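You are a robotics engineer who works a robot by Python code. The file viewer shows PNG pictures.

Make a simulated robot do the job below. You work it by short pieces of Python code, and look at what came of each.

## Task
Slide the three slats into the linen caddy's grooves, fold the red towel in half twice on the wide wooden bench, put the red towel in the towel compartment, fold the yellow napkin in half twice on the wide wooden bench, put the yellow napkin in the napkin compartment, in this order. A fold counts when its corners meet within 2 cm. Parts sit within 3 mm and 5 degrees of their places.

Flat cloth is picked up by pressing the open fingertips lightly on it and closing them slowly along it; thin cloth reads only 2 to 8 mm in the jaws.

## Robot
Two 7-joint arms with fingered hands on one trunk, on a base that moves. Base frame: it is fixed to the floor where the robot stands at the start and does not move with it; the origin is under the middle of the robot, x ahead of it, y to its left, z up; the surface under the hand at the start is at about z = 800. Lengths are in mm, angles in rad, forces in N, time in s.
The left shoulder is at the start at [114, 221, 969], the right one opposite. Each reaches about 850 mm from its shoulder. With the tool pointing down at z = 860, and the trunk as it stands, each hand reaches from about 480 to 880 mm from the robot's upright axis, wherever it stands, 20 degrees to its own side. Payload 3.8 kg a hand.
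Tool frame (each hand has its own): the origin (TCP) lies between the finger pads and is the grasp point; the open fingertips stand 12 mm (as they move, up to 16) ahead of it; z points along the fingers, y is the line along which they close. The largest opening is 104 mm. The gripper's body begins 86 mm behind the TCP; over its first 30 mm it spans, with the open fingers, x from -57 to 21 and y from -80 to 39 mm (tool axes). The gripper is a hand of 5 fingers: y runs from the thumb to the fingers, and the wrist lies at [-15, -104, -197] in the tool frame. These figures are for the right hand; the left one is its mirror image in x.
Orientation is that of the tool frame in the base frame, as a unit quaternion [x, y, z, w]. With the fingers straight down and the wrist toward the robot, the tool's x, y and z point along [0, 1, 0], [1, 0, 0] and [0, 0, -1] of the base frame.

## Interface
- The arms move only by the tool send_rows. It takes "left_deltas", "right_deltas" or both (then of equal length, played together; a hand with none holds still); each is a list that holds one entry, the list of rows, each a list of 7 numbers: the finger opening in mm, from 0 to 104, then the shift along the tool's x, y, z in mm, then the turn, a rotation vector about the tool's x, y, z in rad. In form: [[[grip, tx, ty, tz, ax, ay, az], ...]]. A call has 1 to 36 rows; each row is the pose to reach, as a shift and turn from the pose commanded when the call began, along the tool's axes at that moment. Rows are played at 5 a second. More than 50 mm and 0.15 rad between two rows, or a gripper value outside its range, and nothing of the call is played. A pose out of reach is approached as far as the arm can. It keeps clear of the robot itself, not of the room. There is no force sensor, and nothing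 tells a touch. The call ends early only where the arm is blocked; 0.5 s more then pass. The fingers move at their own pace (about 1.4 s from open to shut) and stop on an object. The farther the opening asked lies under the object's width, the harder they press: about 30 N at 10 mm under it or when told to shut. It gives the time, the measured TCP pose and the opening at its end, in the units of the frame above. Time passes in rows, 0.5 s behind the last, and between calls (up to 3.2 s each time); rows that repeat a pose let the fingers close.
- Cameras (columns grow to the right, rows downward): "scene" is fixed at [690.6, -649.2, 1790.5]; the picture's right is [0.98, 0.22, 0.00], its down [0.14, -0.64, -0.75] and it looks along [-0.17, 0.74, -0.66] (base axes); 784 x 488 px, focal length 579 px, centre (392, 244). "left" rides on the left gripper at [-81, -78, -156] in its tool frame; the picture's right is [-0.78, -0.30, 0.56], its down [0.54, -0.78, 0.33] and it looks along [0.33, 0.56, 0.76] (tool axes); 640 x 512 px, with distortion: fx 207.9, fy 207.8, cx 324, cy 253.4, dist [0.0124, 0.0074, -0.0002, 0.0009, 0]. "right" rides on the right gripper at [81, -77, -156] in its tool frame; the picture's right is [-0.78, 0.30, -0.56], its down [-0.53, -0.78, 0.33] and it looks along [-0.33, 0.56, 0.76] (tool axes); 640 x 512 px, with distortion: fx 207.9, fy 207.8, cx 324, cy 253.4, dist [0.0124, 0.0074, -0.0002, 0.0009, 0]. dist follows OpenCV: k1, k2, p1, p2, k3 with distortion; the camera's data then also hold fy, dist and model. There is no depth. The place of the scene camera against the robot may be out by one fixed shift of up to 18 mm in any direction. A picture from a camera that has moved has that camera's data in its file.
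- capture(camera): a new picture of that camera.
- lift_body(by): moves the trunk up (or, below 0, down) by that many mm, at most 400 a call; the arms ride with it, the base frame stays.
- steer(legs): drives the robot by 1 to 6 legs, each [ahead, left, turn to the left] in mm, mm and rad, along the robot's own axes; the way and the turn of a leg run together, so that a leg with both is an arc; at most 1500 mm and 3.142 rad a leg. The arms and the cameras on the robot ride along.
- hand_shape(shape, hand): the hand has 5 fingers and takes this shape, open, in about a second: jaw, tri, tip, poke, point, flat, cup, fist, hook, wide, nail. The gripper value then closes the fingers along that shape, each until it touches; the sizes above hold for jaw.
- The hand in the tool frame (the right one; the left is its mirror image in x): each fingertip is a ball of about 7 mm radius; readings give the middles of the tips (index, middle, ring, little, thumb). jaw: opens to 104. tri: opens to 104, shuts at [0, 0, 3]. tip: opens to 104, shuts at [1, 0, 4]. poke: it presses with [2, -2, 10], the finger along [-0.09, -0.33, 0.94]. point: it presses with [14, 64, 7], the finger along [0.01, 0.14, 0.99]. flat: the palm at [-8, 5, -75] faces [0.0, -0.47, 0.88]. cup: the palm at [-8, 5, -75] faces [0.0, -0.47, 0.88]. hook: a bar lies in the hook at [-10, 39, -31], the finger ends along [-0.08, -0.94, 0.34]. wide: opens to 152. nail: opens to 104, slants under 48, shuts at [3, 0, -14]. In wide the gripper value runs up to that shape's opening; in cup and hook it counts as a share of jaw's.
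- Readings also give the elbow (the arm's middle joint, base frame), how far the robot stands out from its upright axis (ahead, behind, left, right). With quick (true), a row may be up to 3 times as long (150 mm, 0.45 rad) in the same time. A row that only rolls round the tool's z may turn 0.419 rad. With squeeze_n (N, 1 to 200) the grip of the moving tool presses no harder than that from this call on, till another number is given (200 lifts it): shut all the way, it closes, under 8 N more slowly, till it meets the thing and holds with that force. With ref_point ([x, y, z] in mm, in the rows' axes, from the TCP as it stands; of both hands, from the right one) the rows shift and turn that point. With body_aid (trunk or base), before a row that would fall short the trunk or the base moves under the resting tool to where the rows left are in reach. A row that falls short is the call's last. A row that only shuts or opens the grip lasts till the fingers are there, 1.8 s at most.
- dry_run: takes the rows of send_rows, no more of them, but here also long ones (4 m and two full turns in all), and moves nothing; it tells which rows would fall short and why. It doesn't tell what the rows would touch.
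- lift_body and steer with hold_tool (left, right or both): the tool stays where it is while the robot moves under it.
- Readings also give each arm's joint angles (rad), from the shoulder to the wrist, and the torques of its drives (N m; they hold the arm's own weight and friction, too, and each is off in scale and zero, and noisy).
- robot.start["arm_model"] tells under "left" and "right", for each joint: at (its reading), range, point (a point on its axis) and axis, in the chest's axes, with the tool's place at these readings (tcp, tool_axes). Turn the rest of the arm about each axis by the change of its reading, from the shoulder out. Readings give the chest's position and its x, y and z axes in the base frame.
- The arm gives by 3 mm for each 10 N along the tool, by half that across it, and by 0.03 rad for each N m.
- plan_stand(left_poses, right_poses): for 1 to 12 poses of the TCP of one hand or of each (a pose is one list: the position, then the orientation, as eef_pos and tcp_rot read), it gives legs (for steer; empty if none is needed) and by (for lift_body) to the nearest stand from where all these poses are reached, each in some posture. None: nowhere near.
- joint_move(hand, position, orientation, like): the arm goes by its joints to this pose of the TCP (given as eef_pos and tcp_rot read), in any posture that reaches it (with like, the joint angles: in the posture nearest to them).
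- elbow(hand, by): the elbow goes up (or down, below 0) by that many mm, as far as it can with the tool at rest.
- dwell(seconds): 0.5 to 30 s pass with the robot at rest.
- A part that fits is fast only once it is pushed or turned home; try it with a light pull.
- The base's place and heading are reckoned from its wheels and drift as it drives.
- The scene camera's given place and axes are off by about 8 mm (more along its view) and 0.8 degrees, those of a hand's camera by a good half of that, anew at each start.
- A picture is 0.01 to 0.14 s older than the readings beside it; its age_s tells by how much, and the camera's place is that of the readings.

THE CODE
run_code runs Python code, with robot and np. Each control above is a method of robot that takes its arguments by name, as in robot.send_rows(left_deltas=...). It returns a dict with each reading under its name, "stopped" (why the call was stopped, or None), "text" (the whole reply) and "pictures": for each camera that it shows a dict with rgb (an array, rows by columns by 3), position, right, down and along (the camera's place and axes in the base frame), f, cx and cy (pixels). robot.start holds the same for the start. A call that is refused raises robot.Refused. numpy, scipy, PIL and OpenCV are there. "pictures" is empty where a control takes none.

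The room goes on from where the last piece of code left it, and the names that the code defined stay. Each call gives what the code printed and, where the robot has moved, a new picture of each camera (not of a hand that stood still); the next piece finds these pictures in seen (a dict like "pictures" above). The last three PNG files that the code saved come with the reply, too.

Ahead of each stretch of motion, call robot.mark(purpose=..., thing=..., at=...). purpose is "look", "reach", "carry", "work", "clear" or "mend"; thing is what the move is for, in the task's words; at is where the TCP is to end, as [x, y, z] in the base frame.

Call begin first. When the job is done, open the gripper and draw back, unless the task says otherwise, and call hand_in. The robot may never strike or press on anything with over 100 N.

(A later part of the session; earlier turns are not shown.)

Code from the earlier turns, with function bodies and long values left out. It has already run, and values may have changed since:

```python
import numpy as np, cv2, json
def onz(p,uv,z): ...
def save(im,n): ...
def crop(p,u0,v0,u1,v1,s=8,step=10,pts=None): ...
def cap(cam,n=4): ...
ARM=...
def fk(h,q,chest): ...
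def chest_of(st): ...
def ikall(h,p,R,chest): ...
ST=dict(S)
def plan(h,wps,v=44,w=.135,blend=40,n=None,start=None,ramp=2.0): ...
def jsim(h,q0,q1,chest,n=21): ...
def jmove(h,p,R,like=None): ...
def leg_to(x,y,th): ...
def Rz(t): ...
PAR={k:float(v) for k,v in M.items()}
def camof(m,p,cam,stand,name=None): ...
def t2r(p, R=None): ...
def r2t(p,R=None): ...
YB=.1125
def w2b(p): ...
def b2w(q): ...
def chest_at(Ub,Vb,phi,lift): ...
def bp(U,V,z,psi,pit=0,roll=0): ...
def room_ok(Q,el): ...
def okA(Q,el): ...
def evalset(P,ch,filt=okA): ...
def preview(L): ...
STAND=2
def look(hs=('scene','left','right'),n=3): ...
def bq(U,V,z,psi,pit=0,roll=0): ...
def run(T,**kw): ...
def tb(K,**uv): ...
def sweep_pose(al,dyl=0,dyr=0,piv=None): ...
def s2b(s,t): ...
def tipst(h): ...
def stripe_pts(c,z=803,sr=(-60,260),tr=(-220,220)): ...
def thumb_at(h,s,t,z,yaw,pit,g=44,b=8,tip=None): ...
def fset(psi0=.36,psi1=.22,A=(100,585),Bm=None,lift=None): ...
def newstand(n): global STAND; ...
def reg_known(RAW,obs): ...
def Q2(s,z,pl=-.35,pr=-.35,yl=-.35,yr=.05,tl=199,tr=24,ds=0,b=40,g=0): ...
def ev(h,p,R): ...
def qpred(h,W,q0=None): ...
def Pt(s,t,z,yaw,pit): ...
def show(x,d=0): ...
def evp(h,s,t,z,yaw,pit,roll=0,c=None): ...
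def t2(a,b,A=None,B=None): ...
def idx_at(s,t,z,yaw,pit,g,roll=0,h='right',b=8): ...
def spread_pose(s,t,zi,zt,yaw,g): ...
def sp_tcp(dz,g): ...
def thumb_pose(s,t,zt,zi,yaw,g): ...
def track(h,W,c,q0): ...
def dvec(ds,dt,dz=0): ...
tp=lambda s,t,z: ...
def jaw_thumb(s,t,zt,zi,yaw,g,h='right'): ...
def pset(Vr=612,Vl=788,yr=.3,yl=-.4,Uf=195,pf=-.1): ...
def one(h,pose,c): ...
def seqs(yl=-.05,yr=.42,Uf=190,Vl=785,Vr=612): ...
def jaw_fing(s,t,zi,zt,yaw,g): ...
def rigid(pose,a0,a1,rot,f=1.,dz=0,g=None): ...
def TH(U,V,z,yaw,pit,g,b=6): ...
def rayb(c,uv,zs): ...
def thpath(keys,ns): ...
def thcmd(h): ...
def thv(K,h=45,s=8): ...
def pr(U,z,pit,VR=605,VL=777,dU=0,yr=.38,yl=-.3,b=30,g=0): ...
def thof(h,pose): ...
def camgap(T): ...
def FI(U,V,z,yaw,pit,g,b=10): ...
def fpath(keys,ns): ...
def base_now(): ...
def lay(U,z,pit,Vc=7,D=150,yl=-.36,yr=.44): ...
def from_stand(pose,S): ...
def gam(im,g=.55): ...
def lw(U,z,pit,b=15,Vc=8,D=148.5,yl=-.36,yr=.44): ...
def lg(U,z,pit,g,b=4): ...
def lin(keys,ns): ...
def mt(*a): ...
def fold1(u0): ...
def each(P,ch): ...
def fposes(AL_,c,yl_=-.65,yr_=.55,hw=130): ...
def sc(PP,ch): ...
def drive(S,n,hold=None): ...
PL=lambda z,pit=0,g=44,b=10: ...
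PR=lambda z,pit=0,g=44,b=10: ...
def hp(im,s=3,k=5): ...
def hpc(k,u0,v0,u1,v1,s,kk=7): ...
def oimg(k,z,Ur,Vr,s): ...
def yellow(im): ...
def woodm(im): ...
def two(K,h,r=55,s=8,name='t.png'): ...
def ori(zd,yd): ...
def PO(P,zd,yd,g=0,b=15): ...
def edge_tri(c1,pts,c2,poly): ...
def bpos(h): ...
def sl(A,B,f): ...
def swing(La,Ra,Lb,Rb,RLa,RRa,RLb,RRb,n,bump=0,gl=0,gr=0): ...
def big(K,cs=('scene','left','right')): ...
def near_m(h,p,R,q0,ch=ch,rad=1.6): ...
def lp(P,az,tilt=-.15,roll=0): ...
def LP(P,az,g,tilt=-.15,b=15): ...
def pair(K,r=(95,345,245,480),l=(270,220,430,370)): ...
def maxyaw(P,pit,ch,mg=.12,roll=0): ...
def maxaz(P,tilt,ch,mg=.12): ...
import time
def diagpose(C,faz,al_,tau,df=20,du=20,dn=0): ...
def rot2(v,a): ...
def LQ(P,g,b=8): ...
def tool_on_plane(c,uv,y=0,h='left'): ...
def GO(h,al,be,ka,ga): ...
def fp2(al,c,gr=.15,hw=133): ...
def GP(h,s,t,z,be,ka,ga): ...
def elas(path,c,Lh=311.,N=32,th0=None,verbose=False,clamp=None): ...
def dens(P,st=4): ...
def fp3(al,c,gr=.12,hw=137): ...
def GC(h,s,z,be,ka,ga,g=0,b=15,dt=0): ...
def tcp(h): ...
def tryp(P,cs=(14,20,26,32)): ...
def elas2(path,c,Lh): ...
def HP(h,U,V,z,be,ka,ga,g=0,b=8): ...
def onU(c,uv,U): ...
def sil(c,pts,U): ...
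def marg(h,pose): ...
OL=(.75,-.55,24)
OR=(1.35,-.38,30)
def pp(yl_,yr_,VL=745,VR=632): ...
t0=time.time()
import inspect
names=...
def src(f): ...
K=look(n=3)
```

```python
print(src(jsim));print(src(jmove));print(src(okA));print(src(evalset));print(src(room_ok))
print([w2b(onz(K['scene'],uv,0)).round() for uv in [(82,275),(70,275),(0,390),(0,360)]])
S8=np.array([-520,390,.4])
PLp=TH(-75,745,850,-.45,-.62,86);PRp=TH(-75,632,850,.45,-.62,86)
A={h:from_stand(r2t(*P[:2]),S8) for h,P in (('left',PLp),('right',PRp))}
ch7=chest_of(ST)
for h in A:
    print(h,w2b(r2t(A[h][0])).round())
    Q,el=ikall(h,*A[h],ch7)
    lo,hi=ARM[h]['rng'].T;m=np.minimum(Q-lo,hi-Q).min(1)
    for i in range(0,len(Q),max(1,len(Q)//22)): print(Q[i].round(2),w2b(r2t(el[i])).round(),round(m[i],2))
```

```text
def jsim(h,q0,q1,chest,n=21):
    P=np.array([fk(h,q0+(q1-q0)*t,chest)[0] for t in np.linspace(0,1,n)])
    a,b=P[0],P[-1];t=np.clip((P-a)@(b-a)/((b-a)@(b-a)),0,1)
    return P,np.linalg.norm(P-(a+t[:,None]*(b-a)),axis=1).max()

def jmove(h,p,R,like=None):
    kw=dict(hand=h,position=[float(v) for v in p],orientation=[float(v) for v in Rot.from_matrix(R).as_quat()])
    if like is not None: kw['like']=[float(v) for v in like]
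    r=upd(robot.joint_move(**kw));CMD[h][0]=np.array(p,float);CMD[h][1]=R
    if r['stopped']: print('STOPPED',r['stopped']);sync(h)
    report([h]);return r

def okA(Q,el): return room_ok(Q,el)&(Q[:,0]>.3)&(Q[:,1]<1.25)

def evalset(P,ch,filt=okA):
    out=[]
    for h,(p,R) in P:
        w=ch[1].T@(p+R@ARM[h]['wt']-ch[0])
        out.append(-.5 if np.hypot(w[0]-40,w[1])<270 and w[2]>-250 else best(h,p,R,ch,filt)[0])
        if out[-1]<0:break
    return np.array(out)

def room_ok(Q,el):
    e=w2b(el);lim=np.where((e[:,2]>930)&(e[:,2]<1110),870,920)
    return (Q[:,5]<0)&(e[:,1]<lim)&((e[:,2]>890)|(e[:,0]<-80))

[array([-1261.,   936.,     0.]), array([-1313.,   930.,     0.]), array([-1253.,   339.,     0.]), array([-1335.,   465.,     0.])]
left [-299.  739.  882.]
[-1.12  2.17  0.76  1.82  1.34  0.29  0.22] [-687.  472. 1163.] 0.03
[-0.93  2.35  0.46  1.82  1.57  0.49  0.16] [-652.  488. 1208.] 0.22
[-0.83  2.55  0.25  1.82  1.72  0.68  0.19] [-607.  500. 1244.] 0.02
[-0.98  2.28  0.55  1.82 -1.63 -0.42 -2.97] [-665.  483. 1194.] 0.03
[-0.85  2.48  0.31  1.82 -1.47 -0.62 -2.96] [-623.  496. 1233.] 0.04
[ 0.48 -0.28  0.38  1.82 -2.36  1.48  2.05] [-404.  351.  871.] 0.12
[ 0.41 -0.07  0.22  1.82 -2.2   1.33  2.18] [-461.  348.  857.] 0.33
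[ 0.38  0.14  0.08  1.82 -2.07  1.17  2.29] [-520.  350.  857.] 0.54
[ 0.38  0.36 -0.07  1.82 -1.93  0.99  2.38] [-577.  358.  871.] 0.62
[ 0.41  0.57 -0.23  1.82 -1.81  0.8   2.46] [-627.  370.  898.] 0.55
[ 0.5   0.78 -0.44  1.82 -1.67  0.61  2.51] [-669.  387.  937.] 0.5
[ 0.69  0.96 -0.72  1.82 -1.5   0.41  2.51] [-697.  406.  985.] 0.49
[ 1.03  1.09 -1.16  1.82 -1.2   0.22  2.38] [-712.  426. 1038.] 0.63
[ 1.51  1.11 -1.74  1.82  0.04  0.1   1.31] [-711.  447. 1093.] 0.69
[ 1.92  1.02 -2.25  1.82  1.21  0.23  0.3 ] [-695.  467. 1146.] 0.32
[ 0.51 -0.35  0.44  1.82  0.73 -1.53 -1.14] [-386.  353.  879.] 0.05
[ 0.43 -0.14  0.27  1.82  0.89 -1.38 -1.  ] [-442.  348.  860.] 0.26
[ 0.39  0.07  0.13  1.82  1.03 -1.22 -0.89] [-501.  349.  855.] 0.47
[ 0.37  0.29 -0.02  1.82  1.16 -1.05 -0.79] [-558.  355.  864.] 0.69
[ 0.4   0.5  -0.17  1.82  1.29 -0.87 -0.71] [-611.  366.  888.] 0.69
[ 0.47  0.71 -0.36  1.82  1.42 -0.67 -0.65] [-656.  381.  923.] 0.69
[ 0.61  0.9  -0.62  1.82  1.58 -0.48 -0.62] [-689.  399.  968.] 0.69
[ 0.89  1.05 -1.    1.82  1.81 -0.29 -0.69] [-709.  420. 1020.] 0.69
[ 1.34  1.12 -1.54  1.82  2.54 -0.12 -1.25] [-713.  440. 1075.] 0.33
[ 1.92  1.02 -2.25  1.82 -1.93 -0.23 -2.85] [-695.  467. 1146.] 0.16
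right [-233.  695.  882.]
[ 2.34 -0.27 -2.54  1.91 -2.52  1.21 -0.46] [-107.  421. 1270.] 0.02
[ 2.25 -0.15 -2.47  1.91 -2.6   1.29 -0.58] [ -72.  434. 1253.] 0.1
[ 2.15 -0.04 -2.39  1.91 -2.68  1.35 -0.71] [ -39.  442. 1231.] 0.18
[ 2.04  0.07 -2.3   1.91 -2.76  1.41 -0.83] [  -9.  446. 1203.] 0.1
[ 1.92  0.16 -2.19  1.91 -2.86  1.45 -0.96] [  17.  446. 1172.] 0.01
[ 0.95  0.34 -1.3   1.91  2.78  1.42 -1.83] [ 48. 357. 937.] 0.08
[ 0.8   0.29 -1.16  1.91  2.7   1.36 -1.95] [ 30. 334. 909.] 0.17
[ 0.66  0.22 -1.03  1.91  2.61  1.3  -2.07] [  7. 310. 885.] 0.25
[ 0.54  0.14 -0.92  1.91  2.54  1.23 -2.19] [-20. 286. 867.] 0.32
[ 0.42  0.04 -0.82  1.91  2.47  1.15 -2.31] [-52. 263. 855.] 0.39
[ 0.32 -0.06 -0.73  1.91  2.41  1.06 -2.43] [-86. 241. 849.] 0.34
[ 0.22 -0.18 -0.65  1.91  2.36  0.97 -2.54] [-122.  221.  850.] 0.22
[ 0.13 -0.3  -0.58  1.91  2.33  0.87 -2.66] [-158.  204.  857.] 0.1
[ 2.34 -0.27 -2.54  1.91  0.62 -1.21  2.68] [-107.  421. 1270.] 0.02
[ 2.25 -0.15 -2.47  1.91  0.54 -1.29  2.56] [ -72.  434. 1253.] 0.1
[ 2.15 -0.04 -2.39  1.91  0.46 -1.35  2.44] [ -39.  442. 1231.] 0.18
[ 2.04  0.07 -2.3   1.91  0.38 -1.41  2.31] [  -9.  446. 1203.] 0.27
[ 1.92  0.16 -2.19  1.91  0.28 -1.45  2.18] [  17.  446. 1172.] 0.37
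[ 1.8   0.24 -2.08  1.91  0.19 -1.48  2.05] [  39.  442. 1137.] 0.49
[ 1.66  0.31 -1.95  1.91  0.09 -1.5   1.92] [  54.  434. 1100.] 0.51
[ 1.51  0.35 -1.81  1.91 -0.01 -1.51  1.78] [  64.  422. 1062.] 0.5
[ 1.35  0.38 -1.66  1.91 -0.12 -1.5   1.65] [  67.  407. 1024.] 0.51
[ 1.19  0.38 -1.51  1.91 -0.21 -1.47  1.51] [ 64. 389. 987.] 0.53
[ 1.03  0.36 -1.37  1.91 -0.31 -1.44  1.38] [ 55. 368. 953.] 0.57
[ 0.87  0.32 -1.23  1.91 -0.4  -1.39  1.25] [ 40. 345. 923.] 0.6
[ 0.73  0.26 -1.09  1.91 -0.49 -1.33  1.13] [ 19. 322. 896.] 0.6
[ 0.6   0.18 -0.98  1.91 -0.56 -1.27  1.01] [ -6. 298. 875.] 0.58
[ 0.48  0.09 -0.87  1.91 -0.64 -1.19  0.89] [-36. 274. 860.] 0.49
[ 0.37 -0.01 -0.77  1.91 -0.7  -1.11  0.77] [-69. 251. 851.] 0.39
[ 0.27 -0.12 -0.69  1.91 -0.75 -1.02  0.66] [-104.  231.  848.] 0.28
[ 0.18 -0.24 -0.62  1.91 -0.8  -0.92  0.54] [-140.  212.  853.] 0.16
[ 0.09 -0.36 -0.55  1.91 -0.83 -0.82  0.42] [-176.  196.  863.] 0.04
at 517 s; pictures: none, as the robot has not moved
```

```python
qr=np.array(ST['right_joint angles']);ql=np.array(ST['left_joint angles'])
def showj(h,q0,q1,ch,n=9):
    for t in np.linspace(0,1,n):
        p,R,pts,ax=fk(h,q0+(q1-q0)*t,ch)
        print(round(t,2),'tcp',w2b(r2t(p)).round(),'z',(Rz(-YB)@R[:,2]).round(2),'elb',w2b(r2t(pts[3])).round(),'wr',w2b(r2t(pts[5])).round())
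for up in [(262,750,900),(265,680,930),(260,620,950)]:
    W=plan('right',[TH(264,758,850,*OR),(*bq(*up,1.35,-.45),50)])
    o=qpred('right',W,qr);print(up,o[-1])
    q0=o[-1][0]
    Q,el=ikall('right',*A['right'],ch7);k=(Q[:,5]<0)
    best_=sorted([(jsim('right',q0,q,ch7)[1],tuple(q.round(2))) for q in Q[k]])[:2];print(best_)
    showj('right',q0,np.array(best_[0][1]),ch7)
```

```text
(262, 750, 900) (array([-0.8 ,  2.38,  0.18,  1.4 ,  2.5 ,  0.24, -0.12]), array([ 169.,  318., 1232.]))
[(np.float64(267.0542714571415), (np.float64(2.34), np.float64(-0.27), np.float64(-2.54), np.float64(1.91), np.float64(0.62), np.float64(-1.21), np.float64(2.68))), (np.float64(273.4785558417644), (np.float64(2.29), np.float64(-0.21), np.float64(-2.51), np.float64(1.91), np.float64(0.58), np.float64(-1.25), np.float64(2.62)))]
0.0 tcp [262. 750. 901.] z [ 0.1   0.42 -0.9 ] elb [ 170.  317. 1231.] wr [ 237.  571. 1033.]
0.12 tcp [387. 612. 895.] z [-0.02  0.39 -0.92] elb [ 213.  209. 1226.] wr [ 343.  449. 1041.]
0.25 tcp [353. 532. 797.] z [-0.34  0.42 -0.84] elb [ 230.  140. 1155.] wr [344. 379. 960.]
0.38 tcp [187. 556. 712.] z [-0.68  0.38 -0.63] elb [ 223.  147. 1063.] wr [253. 413. 871.]
0.5 tcp [-37. 609. 712.] z [-0.89  0.16 -0.43] elb [ 195.  223. 1001.] wr [ 98. 503. 855.]
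0.62 tcp [-227.  611.  756.] z [-0.87 -0.14 -0.47] elb [ 146.  331. 1005.] wr [-73. 558. 910.]
0.75 tcp [-316.  586.  776.] z [-0.62 -0.24 -0.75] elb [  76.  420. 1075.] wr [-211.  543.  969.]
0.88 tcp [-299.  613.  791.] z [-0.22  0.04 -0.97] elb [ -11.  452. 1178.] wr [-272.  501.  983.]
1.0 tcp [-234.  697.  883.] z [ 0.09  0.58 -0.81] elb [-107.  421. 1271.] wr [-248.  497.  983.]
(265, 680, 930) (array([-0.45,  2.31, -0.1 ,  1.69,  2.47,  0.29, -0.16]), array([ 178.,  257., 1275.]))
[(np.float64(185.58441390308522), (np.float64(2.34), np.float64(-0.27), np.float64(-2.54), np.float64(1.91), np.float64(0.62), np.float64(-1.21), np.float64(2.68))), (np.float64(190.80913488789216), (np.float64(2.29), np.float64(-0.21), np.float64(-2.51), np.float64(1.91), np.float64(0.58), np.float64(-1.25), np.float64(2.62)))]
0.0 tcp [267. 679. 929.] z [ 0.11  0.42 -0.9 ] elb [ 178.  257. 1274.] wr [ 242.  501. 1062.]
0.12 tcp [316. 586. 885.] z [-0.15  0.42 -0.9 ] elb [ 215.  167. 1229.] wr [ 300.  415. 1029.]
0.25 tcp [237. 559. 803.] z [-0.5   0.42 -0.75] elb [ 230.  131. 1142.] wr [274. 395. 949.]
0.38 tcp [ 69. 589. 758.] z [-0.8   0.3  -0.52] elb [ 222.  164. 1056.] wr [177. 446. 892.]
0.5 tcp [-123.  608.  770.] z [-0.92  0.03 -0.39] elb [ 193.  249. 1012.] wr [ 37. 515. 896.]
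0.62 tcp [-267.  586.  790.] z [-0.83 -0.24 -0.5 ] elb [ 143.  350. 1028.] wr [-108.  545.  942.]
0.75 tcp [-320.  566.  784.] z [-0.56 -0.27 -0.78] elb [  72.  425. 1097.] wr [-219.  525.  979.]
0.88 tcp [-290.  607.  792.] z [-0.18  0.05 -0.98] elb [ -14.  450. 1190.] wr [-266.  494.  983.]
1.0 tcp [-234.  697.  883.] z [ 0.09  0.58 -0.81] elb [-107.  421. 1271.] wr [-248.  497.  983.]
(260, 620, 950) (array([-0.13,  2.28, -0.35,  1.91,  2.44,  0.31, -0.2 ]), array([ 177.,  200., 1299.]))
[(np.float64(165.6618613170966), (np.float64(2.15), np.float64(-0.04), np.float64(-2.39), np.float64(1.91), np.float64(0.46), np.float64(-1.35), np.float64(2.44))), (np.float64(165.7087104487773), (np.float64(2.2), np.float64(-0.09), np.float64(-2.43), np.float64(1.91), np.float64(0.5), np.float64(-1.32), np.float64(2.5)))]
0.0 tcp [260. 622. 952.] z [ 0.11  0.43 -0.9 ] elb [ 178.  200. 1299.] wr [ 235.  442. 1083.]
0.12 tcp [255. 567. 893.] z [-0.21  0.4  -0.89] elb [ 212.  138. 1235.] wr [ 262.  395. 1035.]
0.25 tcp [169. 557. 824.] z [-0.54  0.33 -0.78] elb [ 228.  124. 1152.] wr [232. 398. 969.]
0.38 tcp [ 35. 570. 784.] z [-0.76  0.16 -0.62] elb [ 227.  161. 1077.] wr [154. 443. 925.]
0.5 tcp [-103.  577.  774.] z [-0.82 -0.08 -0.57] elb [ 207.  235. 1035.] wr [ 45. 498. 921.]
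0.62 tcp [-204.  572.  772.] z [-0.69 -0.26 -0.68] elb [ 169.  323. 1038.] wr [-71. 529. 947.]
0.75 tcp [-247.  582.  772.] z [-0.42 -0.22 -0.88] elb [ 112.  398. 1083.] wr [-171.  526.  974.]
0.88 tcp [-244.  629.  798.] z [-0.11  0.1  -0.99] elb [  41.  440. 1155.] wr [-233.  506.  984.]
1.0 tcp [-235.  696.  882.] z [ 0.09  0.58 -0.81] elb [ -40.  442. 1231.] wr [-248.  496.  981.]
at 517 s; pictures: none, as the robot has not moved
```

```python
W=plan('right',[TH(264,758,850,*OR),(*bq(262,735,925,1.35,-.45),50)])
q0=qpred('right',W,qr)[-1][0];print(q0)
res=[]
lo,hi=ARM['right']['rng'].T
for U in (250,180,100,20):
  for V in (560,620,680):
    for z in (930,980):
      for yaw in (1.1,1.4,1.7):
        p,R=bq(U,V,z,yaw,-.55)
        Q,el=ikall('right',p,R,ch7)
        if not len(Q): continue
        k=(Q[:,1]<1.3)&(Q[:,0]>-.2)&(Q[:,5]<0)
        for q in Q[k][::3]:
            P,d=jsim('right',q0,q,ch7,9)
            res.append((d,P[:,2].min(),np.abs(q-q0).max(),U,V,z,yaw,q.round(2)))
res.sort(key=lambda r:r[0]+40*r[2])
for r in res[:14]: print(np.round(r[:7],2),r[7])
```

```text
[-0.67  2.43  0.04  1.49  2.43  0.26  0.01]
[ 16.49 921.75   1.18 250.   620.   980.     1.7 ] [-0.14  1.25  0.43  1.76  1.74 -0.61 -0.49]
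[ 27.3  919.96   1.18 250.   620.   930.     1.7 ] [-0.18  1.25  0.33  1.73  1.85 -0.48 -0.63]
[ 10.4  915.79   1.67 250.   560.   930.     1.7 ] [-0.1   0.76  0.64  1.87  1.49 -0.95 -0.63]
[ 26.58 921.75   1.38 250.   620.   980.     1.7 ] [ 0.07  1.05  0.39  1.76  1.55 -0.8  -0.47]
[ 22.16 906.73   1.52 250.   620.   930.     1.4 ] [-0.03  0.91  0.36  1.93  0.91 -0.69  0.08]
[ 18.52 921.01   1.62 250.   560.   980.     1.7 ] [-0.03  0.81  0.68  1.91  1.46 -1.04 -0.52]
[ 37.38 911.58   1.24 180.   620.   980.     1.7 ] [-0.16  1.19  0.43  1.99  1.4  -0.6  -0.14]
[ 21.25 913.73   1.73 250.   620.   930.     1.4 ] [ 0.09  0.7   0.41  1.93  0.87 -0.85 -0.11]
[ 29.45 900.53   1.54 250.   620.   930.     1.4 ] [-0.18  1.12  0.36  1.93  0.89 -0.53  0.3 ]
[ 40.3  897.67   1.28 180.   620.   930.     1.7 ] [-0.18  1.15  0.33  1.96  1.38 -0.5  -0.21]
[ 36.98 921.75   1.38 250.   620.   930.     1.7 ] [-0.01  1.05  0.34  1.73  1.62 -0.67 -0.58]
[ 20.51 921.75   1.79 250.   560.   980.     1.7 ] [ 0.16  0.64  0.69  1.91  1.31 -1.24 -0.56]
[ 35.71 919.69   1.49 250.   620.   980.     1.4 ] [ 0.04  0.95  0.41  1.96  0.94 -0.81  0.11]
[ 33.61 921.75   1.57 250.   620.   980.     1.7 ] [ 0.22  0.86  0.43  1.76  1.38 -0.99 -0.49]
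at 517 s; pictures: none, as the robot has not moved
```

```python
res=[]
for U in (150,80,0,-80,-160):
  for V in (640,700,760):
    for z in (930,980,1030):
      for yaw in (1.4,1.7):
        p,R=bq(U,V,z,yaw,-.6)
        Q,el=ikall('right',p,R,ch7)
        if not len(Q): continue
        k=(Q[:,1]<1.3)&(Q[:,0]>0.1)&(Q[:,5]<0)
        for q,e in zip(Q[k][::3],el[k][::3]):
            P,d=jsim('right',q0,q,ch7,9)
            res.append((d,P[:,2].min(),np.abs(q-q0).max(),U,V,z,yaw,q.round(2),w2b(r2t(e)).round()))
for U in (150,80,0,-80,-160):
    rr=sorted([r for r in res if r[3]==U],key=lambda r:r[0]+30*r[2]-min(r[1],920))
    for r in rr[:4]: print(np.round(r[:7],2),r[7],r[8])
```

```text
[  48.07  921.75    1.27  150.    640.   1030.      1.7 ] [ 0.11  1.16  0.28  2.04  1.25 -0.7   0.03] [ 209.  137. 1021.]
[  58.6   921.75    1.5   150.    640.   1030.      1.7 ] [ 0.24  0.93  0.29  2.04  1.17 -0.9  -0.07] [182. 162. 967.]
[  66.33  921.75    1.72  150.    640.   1030.      1.7 ] [ 0.35  0.71  0.33  2.04  1.07 -1.09 -0.18] [145. 195. 926.]
[ 68.49 911.77   1.61 150.   640.   980.     1.7 ] [ 0.16  0.82  0.29  2.03  1.13 -0.85 -0.18] [158. 153. 938.]
[  75.15  914.4     1.47   80.    640.   1030.      1.7 ] [ 0.21  1.2   0.11  2.21  0.96 -0.72  0.38] [ 213.  148. 1029.]
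[  87.24  908.14    1.48   80.    640.   1030.      1.7 ] [ 0.27  0.95  0.14  2.21  0.95 -0.9   0.21] [184. 167. 971.]
[ 103.93  921.75    1.51   80.    700.   1030.      1.7 ] [ 0.62  1.01 -0.23  2.    0.92 -0.8   0.28] [ 197.  214. 1001.]
[ 114.2   921.75    1.5    80.    700.   1030.      1.7 ] [ 0.82  1.23 -0.53  2.    0.93 -0.64  0.47] [ 221.  201. 1059.]
[ 116.36  900.79    1.78    0.    640.   1030.      1.7 ] [ 0.62  1.25 -0.39  2.34  0.65 -0.81  0.79] [ 220.  183. 1051.]
[ 130.97  898.4     1.77    0.    700.   1030.      1.7 ] [ 0.88  1.06 -0.61  2.13  0.66 -0.84  0.67] [ 203.  240. 1029.]
[ 126.09  883.36    1.76    0.    640.   1030.      1.7 ] [ 0.46  1.   -0.17  2.34  0.67 -0.95  0.55] [192. 193. 987.]
[ 151.35  908.99    1.98    0.    700.   1030.      1.7 ] [ 1.31  1.22 -1.11  2.13  0.63 -0.71  0.92] [ 221.  234. 1093.]
[ 165.75  864.78    1.99  -80.    640.   1030.      1.7 ] [ 1.04  1.09 -0.85  2.41  0.44 -1.03  1.01] [ 208.  247. 1049.]
[ 174.46  880.49    2.28  -80.    640.   1030.      1.7 ] [ 1.61  1.2  -1.44  2.41  0.43 -0.94  1.26] [ 221.  245. 1120.]
[ 163.86  859.84    1.97  -80.    700.   1030.      1.7 ] [ 1.13  0.94 -0.92  2.18  0.46 -0.99  0.92] [ 189.  289. 1039.]
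[ 171.06  870.12    2.2   -80.    700.   1030.      1.7 ] [ 1.53  1.04 -1.35  2.18  0.46 -0.89  1.16] [ 205.  287. 1105.]
[ 167.47  879.02    3.62 -160.    640.   1030.      1.4 ] [ 2.95  0.   -2.51  2.33  0.77 -0.96  2.6 ] [ -54.  290. 1398.]
[ 170.84  863.69    3.46 -160.    640.   1030.      1.4 ] [ 2.79  0.2  -2.42  2.33  0.74 -1.11  2.41] [   7.  317. 1374.]
[ 187.1   833.06    2.28 -160.    700.   1030.      1.7 ] [ 1.61  0.81 -1.45  2.17  0.37 -1.09  1.3 ] [ 168.  348. 1109.]
[ 186.77  861.45    3.27 -160.    640.   1030.      1.7 ] [ 2.6   0.63 -2.38  2.39  0.37 -0.95  2.07] [ 125.  310. 1307.]
at 517 s; pictures: none, as the robot has not moved
```

```python
TL=plan('left',[TH(27.5,758,850,*OL,b=18),(*bq(-40,758,905,.68,-.58),45,50),(*A['left'],86)],v=40)
TR=plan('right',[TH(264,758,850,*OR,b=18),(*bq(262,735,925,1.35,-.45),50)],v=20,n=9)
print([ (q,e) for q,e in qpred('left',TL[::3],ql)]);print(len(TL))
robot.mark(purpose='clear',thing='yellow napkin',at=[float(v) for v in A['left'][0]])
print(run(dict(left=TL,right=TR)));print(ST['right_joint angles'],ST['left_joint angles'])
```

```text
[(array([ 1.37, -0.05, -1.6 ,  0.92,  0.17, -0.4 ,  1.24]), array([-399.,  509., 1029.])), (array([ 1.46,  0.3 , -1.58,  1.4 ,  0.29, -0.47,  1.15]), array([-500.,  535., 1056.])), (array([ 1.5 ,  0.69, -1.67,  1.7 ,  0.23, -0.3 ,  1.21]), array([-609.,  516., 1075.])), (array([ 1.49,  1.02, -1.7 ,  1.82,  0.9 , -0.02,  0.46]), array([-691.,  466., 1086.]))]
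12
left pos [-37.4 740.3 880.9] err [ 0.  -1.1 -0.7] rot err [0.002, -0.005, -0.002] grip 86.5 q [1.571, 1.117, -1.81, 1.833, 0.325, 0.105, 1.04] elbow [-421.8, 413.4, 1097.3]
right pos [521.4 789.  924.2] err [ 0.2  1.3 -0.8] rot err [0.003, 0.004, -0.004] grip 49.2 q [-0.656, 2.393, 0.072, 1.491, 2.491, 0.239, -0.08] elbow [464.7, 347.9, 1255.6]
chest [25.6, 178.0, 1133.4] bow 0.162 base [27.1, 157.7, 1.468] t 520.2
True
[-0.656, 2.393, 0.072, 1.491, 2.491, 0.239, -0.08] [1.571, 1.117, -1.81, 1.833, 0.325, 0.105, 1.04]
at 520 s; pictures: scene, right, left
```

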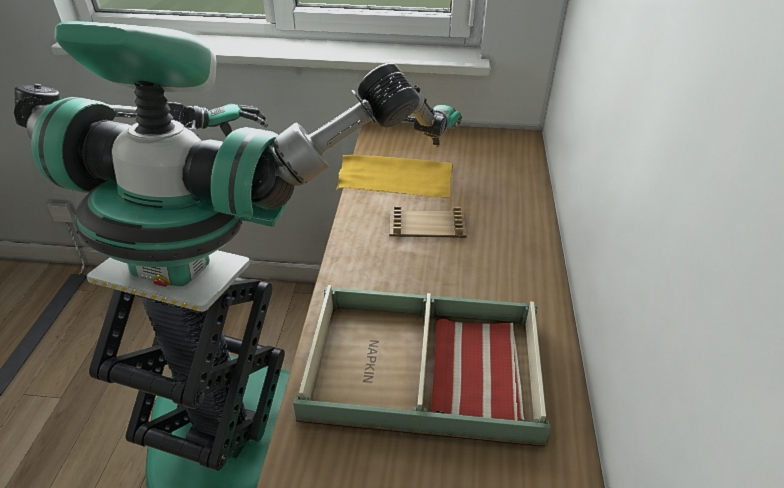

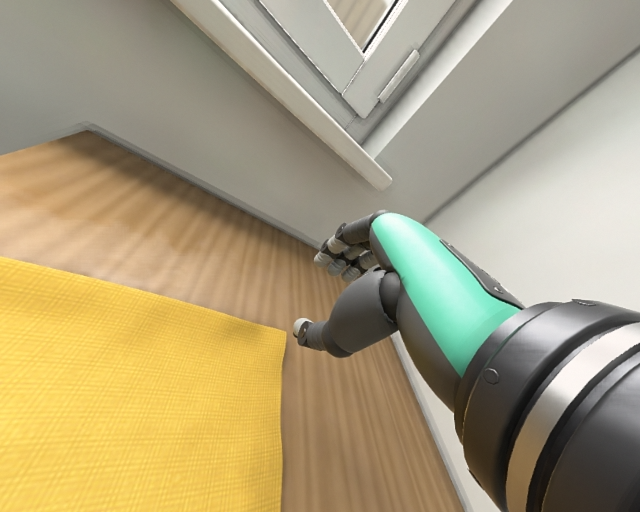

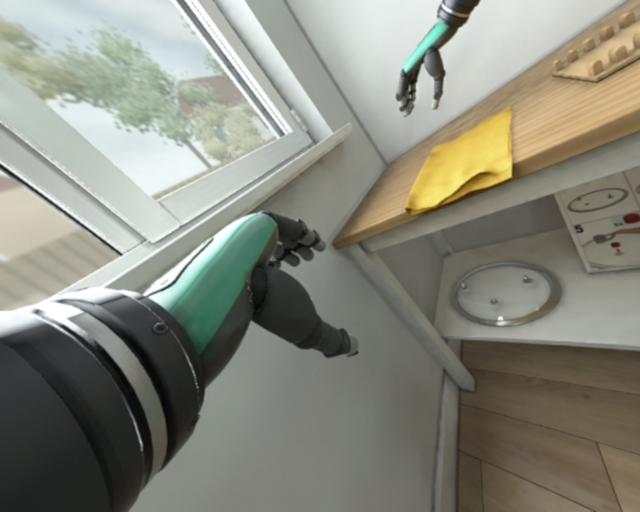

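```python
K=look(n=5)
save(crop(K['left'],395,95,535,225,s=8),'a.png');save(crop(K['scene'],325,140,465,210,s=8),'b.png')
print(ST['left_joint angles'])
```

```text
[1.571, 1.117, -1.81, 1.833, 0.325, 0.105, 1.04]
at 520 s; pictures: a.png, b.png
```

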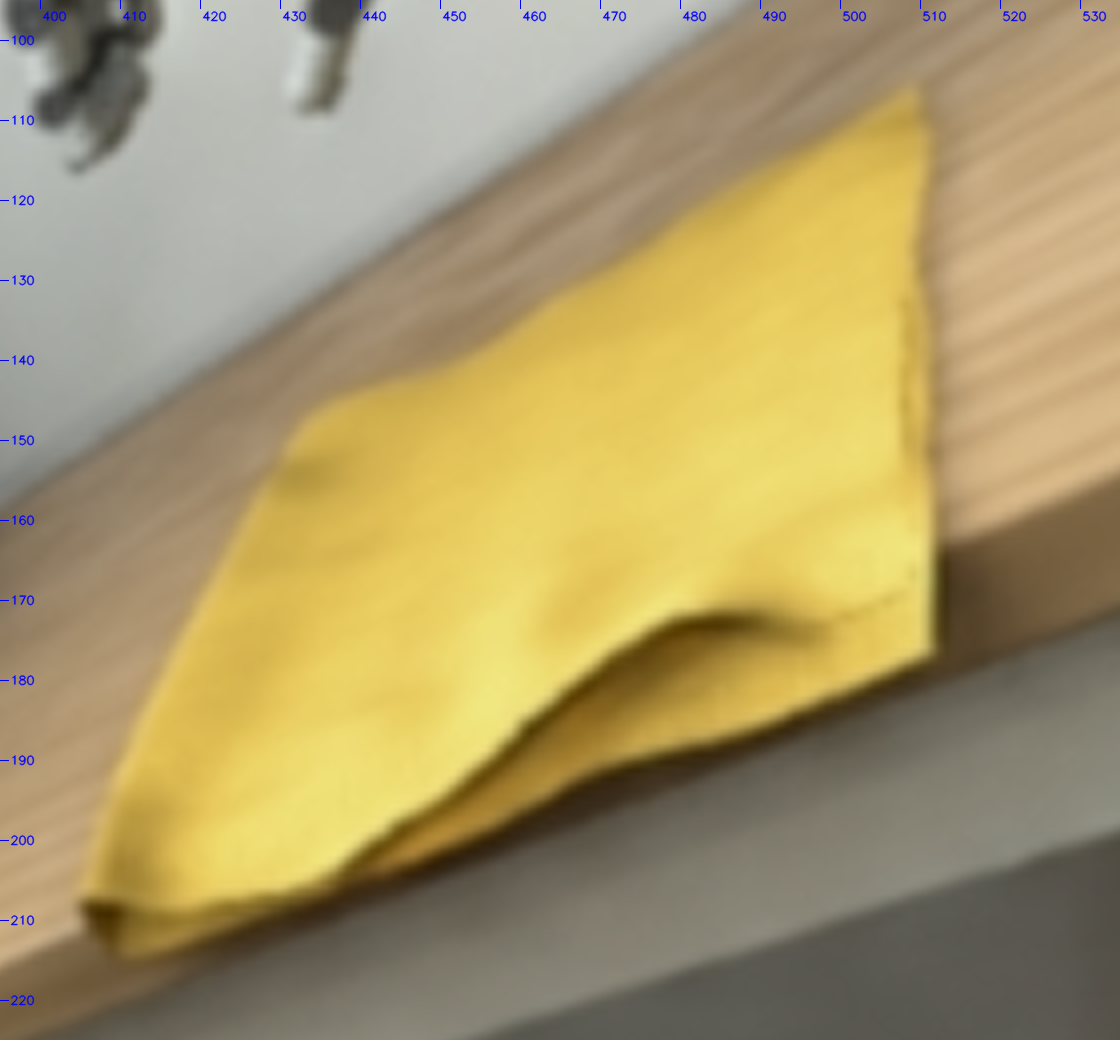

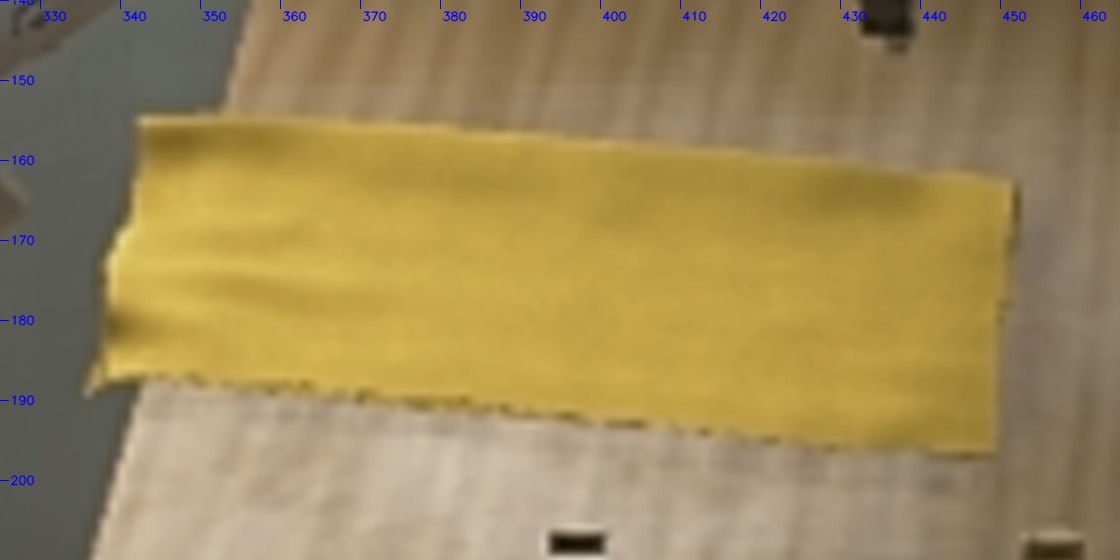

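```python
print('bottom corner',tb(K,left=(511.9,177),scene=(335.3,190)))
print('top corner',tb(K,left=(509,168.7),scene=(337.8,185.5)))
print('crest top',tb(K,left=(405,207.5),scene=(342,154.8)))
print('arch top',tb(K,left=(480,171.5),scene=(337.8,173)))
for uv in [(511.9,177),(490,185.5),(470,191.5),(445,203),(425,210),(410,214.5)]: print(uv,onU('left',uv,-31))
for uv in [(509,168.7),(497,173.5),(480,171.5),(460,186),(440,202),(420,208)]: print('top',uv,onU('left',uv,-26))
ch7=chest_of(ST);q0=np.array(ST['right_joint angles'])
p1,R1=bq(90,690,1020,1.65,-.6)
Q,el=ikall('right',p1,R1,ch7);i=np.linalg.norm(Q-[.62,1.01,-.23,2,.92,-.8,.28],axis=1).argmin();q1=Q[i];print(q1.round(2))
showj('right',q0,q1,ch7)
W=plan('right',[(*A['right'],86)],start=(p1,R1,50),v=40)
for q,e in qpred('right',W,q1): print(q,e)
```

```text
bottom corner (array([-27.1, 617.2, 786.9]), [[0.6, 0.2], [0.1, -0.2]])
top corner (array([-20.2, 618.6, 799.6]), [[-1.5, -0.5], [-0.2, 0.6]])
crest top (array([-31.8, 763.4, 813.3]), [[0.1, 0.0], [0.0, -0.1]])
arch top (array([-25.2, 648.2, 818.7]), [[-3.6, -1.4], [-0.5, 1.7]])
(511.9, 177) [-31.  617.4 789.4]
(490, 185.5) [-31.  641.4 789.8]
(470, 191.5) [-31.  665.4 793. ]
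(445, 203) [-31.  702.7 790.7]
(425, 210) [-31.  735.8 792.7]
(410, 214.5) [-31.  763.2 795.8]
top (509, 168.7) [-26.  617.1 800.5]
top (497, 173.5) [-26.  629.8 800.9]
top (480, 171.5) [-26.  645.2 814.6]
top (460, 186) [-26.  674.3 806.2]
top (440, 202) [-26.  710.  793.8]
top (420, 208) [-26.  743.4 798. ]
[ 0.53  1.03 -0.16  2.05  0.85 -0.81  0.34]
0.0 tcp [262. 737. 924.] z [ 0.1   0.43 -0.9 ] elb [ 166.  304. 1253.] wr [ 237.  558. 1055.]
0.12 tcp [276. 696. 930.] z [ 0.05  0.39 -0.92] elb [ 191.  255. 1248.] wr [ 261.  522. 1070.]
0.25 tcp [275. 663. 928.] z [-0.    0.36 -0.93] elb [ 210.  210. 1230.] wr [ 272.  493. 1074.]
0.38 tcp [260. 641. 924.] z [-0.05  0.35 -0.94] elb [ 222.  173. 1199.] wr [ 270.  473. 1071.]
0.5 tcp [235. 632. 921.] z [-0.09  0.35 -0.93] elb [ 229.  149. 1159.] wr [ 257.  465. 1068.]
0.62 tcp [203. 635. 925.] z [-0.1   0.37 -0.93] elb [ 230.  140. 1114.] wr [ 233.  466. 1068.]
0.75 tcp [167. 649. 941.] z [-0.09  0.41 -0.91] elb [ 225.  146. 1068.] wr [ 202.  475. 1076.]
0.88 tcp [128. 670. 972.] z [-0.07  0.47 -0.88] elb [ 214.  167. 1027.] wr [ 163.  486. 1095.]
1.0 tcp [  90.  690. 1020.] z [-0.03  0.56 -0.83] elb [197. 202. 993.] wr [ 121.  494. 1124.]
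[ 0.54  1.04 -0.2   2.07  0.81 -0.8   0.4 ] [199. 202. 997.]
[ 0.53  0.93 -0.21  2.12  0.66 -0.88  0.45] [182. 213. 971.]
[ 0.53  0.84 -0.29  2.17  0.47 -0.94  0.54] [165. 225. 950.]
[ 0.54  0.74 -0.38  2.2   0.29 -1.01  0.61] [143. 237. 929.]
[ 0.53  0.62 -0.47  2.21  0.12 -1.07  0.65] [116. 249. 908.]
[ 0.51  0.49 -0.54  2.2  -0.05 -1.12  0.67] [ 82. 257. 887.]
[ 0.53  0.41 -0.66  2.16 -0.21 -1.16  0.74] [ 60. 266. 879.]
[ 0.53  0.32 -0.75  2.1  -0.35 -1.19  0.8 ] [ 33. 273. 870.]
[ 0.51  0.21 -0.82  2.02 -0.49 -1.2   0.84] [  0. 277. 862.]
[ 0.54  0.16 -0.9   1.95 -0.57 -1.23  0.92] [-15. 286. 862.]
[ 0.54  0.14 -0.92  1.93 -0.6  -1.24  0.94] [-20. 288. 862.]
at 520 s; pictures: none, as the robot has not moved
```

```python
print('far hem corner',tb(K,left=(509.8,105.3),scene=(449.6,197)), rayb('scene',(449.6,197),[802,805]))
print('far crest',tb(K,right=(286,330.5),scene=(452.2,163)))
for uv in [(286,330.5),(284,360),(282.5,400),(281.5,450),(281.5,500),(281.5,511)]: print(uv,rayb('right',uv,[804,810]))
for uv in [(2,257),(100,281),(200,307),(270,327)]: print(uv,rayb('right',uv,[810,816]))
save(crop(K['right'],230,300,350,511,s=5),'a.png')
```

```text
far hem corner (array([303.3, 601.1, 800.2]), [[0.1, 0.0], [0.0, -0.1]]) [[303.0, 599.0, 802.0], [303.0, 594.0, 805.0]]
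far crest (array([305.5, 767. , 806.3]), [[-0.4, 0.2], [0.1, -0.1]])
(286, 330.5) [[308.0, 769.0, 804.0], [304.0, 765.0, 810.0]]
(284, 360) [[304.0, 730.0, 804.0], [300.0, 727.0, 810.0]]
(282.5, 400) [[302.0, 689.0, 804.0], [298.0, 687.0, 810.0]]
(281.5, 450) [[300.0, 650.0, 804.0], [297.0, 649.0, 810.0]]
(281.5, 500) [[301.0, 622.0, 804.0], [297.0, 622.0, 810.0]]
(281.5, 511) [[301.0, 616.0, 804.0], [297.0, 616.0, 810.0]]
(2, 257) [[64.0, 772.0, 810.0], [66.0, 768.0, 816.0]]
(100, 281) [[115.0, 771.0, 810.0], [116.0, 767.0, 816.0]]
(200, 307) [[195.0, 768.0, 810.0], [194.0, 764.0, 816.0]]
(270, 327) [[280.0, 764.0, 810.0], [276.0, 761.0, 816.0]]
at 520 s; pictures: a.png
```

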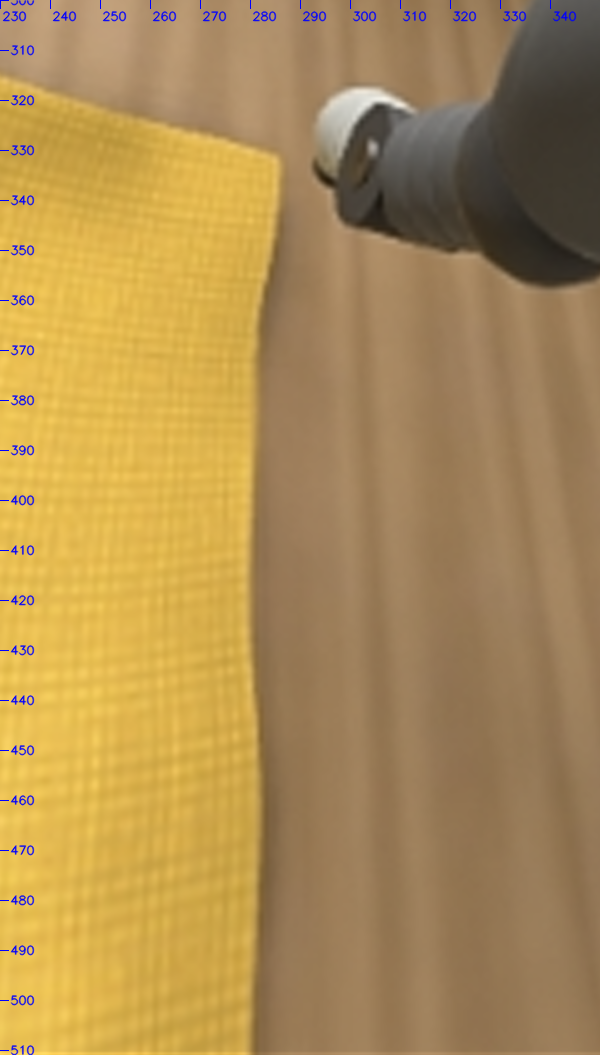

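```python
p1,R1=bq(85,700,1020,1.62,-.6)
Q,el=ikall('right',p1,R1,ch7);i=np.linalg.norm(Q-[.72,1.1,-.38,2,.9,-.72,.4],axis=1).argmin();q1=Q[i];print(q1.round(2))
showj('right',q0,q1,ch7,6)
robot.mark(purpose='clear',thing='yellow napkin',at=[float(v) for v in p1])
r=jmove('right',p1,R1,like=q1)
b=t2r(b2w([S8[0],S8[1],0]));preview(leg_to(b[0],b[1],YB+S8[2]-PAR['b%d_2'%STAND]));print(ST['stands out'])
```

```text
[ 0.65  1.11 -0.33  2.04  0.78 -0.77  0.5 ]
0.0 tcp [262. 737. 924.] z [ 0.1   0.43 -0.9 ] elb [ 166.  304. 1253.] wr [ 237.  558. 1055.]
0.2 tcp [286. 672. 935.] z [ 0.04  0.38 -0.93] elb [ 201.  226. 1244.] wr [ 274.  501. 1078.]
0.4 tcp [269. 633. 926.] z [-0.04  0.35 -0.94] elb [ 222.  166. 1201.] wr [ 274.  466. 1074.]
0.6 tcp [222. 631. 922.] z [-0.08  0.35 -0.93] elb [ 230.  141. 1136.] wr [ 243.  463. 1068.]
0.8 tcp [158. 660. 947.] z [-0.07  0.42 -0.9 ] elb [ 225.  156. 1068.] wr [ 186.  483. 1081.]
1.0 tcp [  85.  700. 1020.] z [-0.02  0.56 -0.83] elb [ 207.  207. 1017.] wr [ 110.  503. 1124.]
right pos [ 348.3  737.9 1020.4] err [0.2 1.1 0.4] rot err [-0.001, -0.003, 0.004] grip 49.6 q [0.799, 1.222, -0.529, 2.035, 0.775, -0.684, 0.618] elbow [525.2, 252.4, 1051.4]
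chest [25.7, 176.9, 1133.3] bow 0.164 base [27.1, 157.7, 1.468] t 523.5
[-291.  154.    0.] L [-290.  740.  883.] [-710.  457. 1096.] R [  93.  694. 1020.] [ 215.  192. 1051.]
[-369.  191.    0.] L [-226.  760.  883.] [-702.  587. 1096.] R [ 135.  623. 1020.] [ 131.  106. 1051.]
[-435.  247.    0.] L [-159.  764.  883.] [-663.  711. 1096.] R [ 158.  543. 1020.] [  29.   43. 1051.]
[-486.  316.    0.] L [-93. 752. 883.] [-595.  822. 1096.] R [ 161.  461. 1020.] [ -85.    6. 1051.]
[-519.  396.    0.] L [-32. 724. 883.] [-502.  914. 1096.] R [ 144.  380. 1020.] [-204.   -1. 1051.]
[654.0, 383.0, 542.0, 567.0]
at 523 s; pictures: scene, right
```

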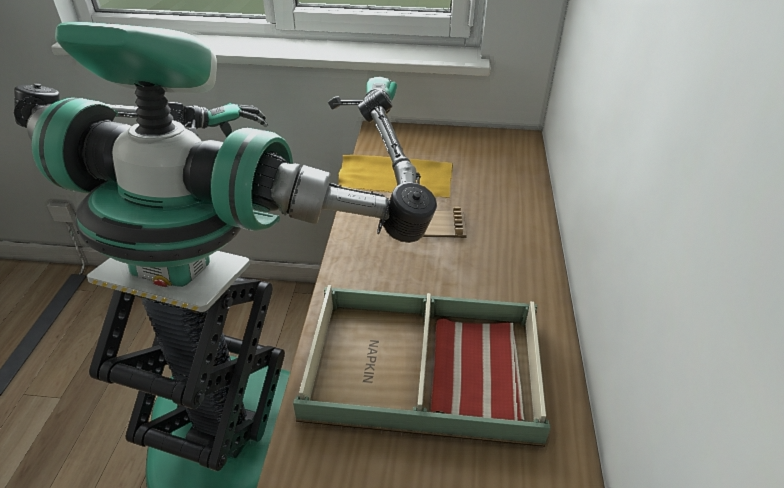

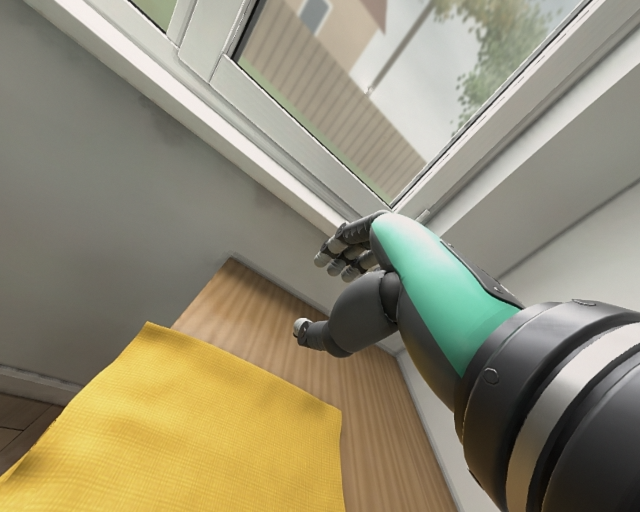

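```python
def f2set(yl_,yr_,VL=742,VR=636):
    o=[]
    for h,V,y in (('left',VL,yl_),('right',VR,yr_)):
        o+=[(h,r2t(*TH(-26,V,771,y,-.62,86)[:2])),(h,bp(-3,V,818,y,-.55)),(h,bp(20,V,1125,y,-.4)),(h,bp(115,V,1067,y,-.4)),(h,bp(160,V,980,y,-.45)),(h,bp(80,V,854,y,-.55))]
    return o
out=[]
for Ub in (-560,-520,-480):
  for Vb in (300,340,380):
    for ph in (.35,.5,.65):
      for (yl_,yr_) in ((-.45,.45),(-.3,.6)):
        c=chest_at(Ub,Vb,ph,130);P=f2set(yl_,yr_);m=evalset(P,c)
        if m.min()<0: continue
        ev=max(w2b(ikall(h,p,R,c)[1])[:,1].max() for h,(p,R) in P if h=='left')
        out.append((round(m.min(),2),Ub,Vb,ph,yl_,round(ev),int(m.argmin())))
out.sort(reverse=True)
for o in out[:30]: print(o)
```

```text
(np.float64(0.71), -480, 380, 0.35, -0.3, 892, 7)
(np.float64(0.64), -480, 380, 0.35, -0.45, 890, 6)
(np.float64(0.58), -480, 380, 0.5, -0.3, 878, 4)
(np.float64(0.58), -480, 340, 0.35, -0.3, 853, 6)
(np.float64(0.55), -520, 380, 0.35, -0.3, 883, 4)
(np.float64(0.51), -480, 340, 0.35, -0.45, 851, 6)
(np.float64(0.44), -480, 300, 0.35, -0.3, 814, 6)
(np.float64(0.43), -480, 340, 0.5, -0.3, 840, 4)
(np.float64(0.4), -520, 340, 0.35, -0.3, 845, 4)
(np.float64(0.39), -480, 380, 0.5, -0.45, 876, 4)
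(np.float64(0.35), -520, 380, 0.35, -0.45, 880, 4)
(np.float64(0.34), -480, 300, 0.35, -0.45, 811, 4)
(np.float64(0.21), -480, 380, 0.65, -0.3, 857, 4)
(np.float64(0.21), -480, 300, 0.5, -0.3, 800, 4)
(np.float64(0.17), -520, 300, 0.35, -0.3, 805, 4)
(np.float64(0.16), -480, 340, 0.5, -0.45, 837, 4)
(np.float64(0.16), -520, 380, 0.5, -0.3, 865, 4)
(np.float64(0.1), -520, 340, 0.35, -0.45, 841, 4)
(np.float64(0.08), -560, 380, 0.35, -0.3, 869, 4)
at 523 s; pictures: none, as the robot has not moved
```

```python
S8=np.array([-483,364,.35])
robot.mark(purpose='reach',thing='yellow napkin',at=[float(v) for v in t2r(b2w([10,690,800]))])
drive(S8,8)
RAW={c:cap(c,5) for c in ('scene','left','right')}
K={c:camof(PAR,RAW[c],c,STAND) for c in RAW};big(K);print(tcp('left'),tcp('right'))
```

```text
[35.20376669698769, 299.49471614185353, -1.0274071314596807]
[-291.  154.    0.] L [-290.  740.  883.] [-710.  457. 1096.] R [  93.  694. 1020.] [ 215.  192. 1051.]
[-358.  187.    0.] L [-209.  754.  883.] [-687.  587. 1096.] R [ 151.  612. 1020.] [ 140.   96. 1051.]
[-415.  237.    0.] L [-126.  747.  883.] [-631.  707. 1096.] R [ 185.  518. 1020.] [  44.   21. 1051.]
[-457.  299.    0.] L [-48. 719. 883.] [-547.  808. 1096.] R [ 195.  419. 1020.] [ -68.  -26. 1051.]
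[-482.  370.    0.] L [ 20. 672. 883.] [-439.  885. 1096.] R [ 179.  320. 1020.] [-188.  -43. 1051.]
None
(np.float64(-487.0030149670406), np.float64(365.44522477271863), 0.3724071314596806)
[  2.8 687.3 882.7] [ 176.7  342.  1019.8]
at 527 s; pictures: scene, right, left, s.png, l.png, r.png
```

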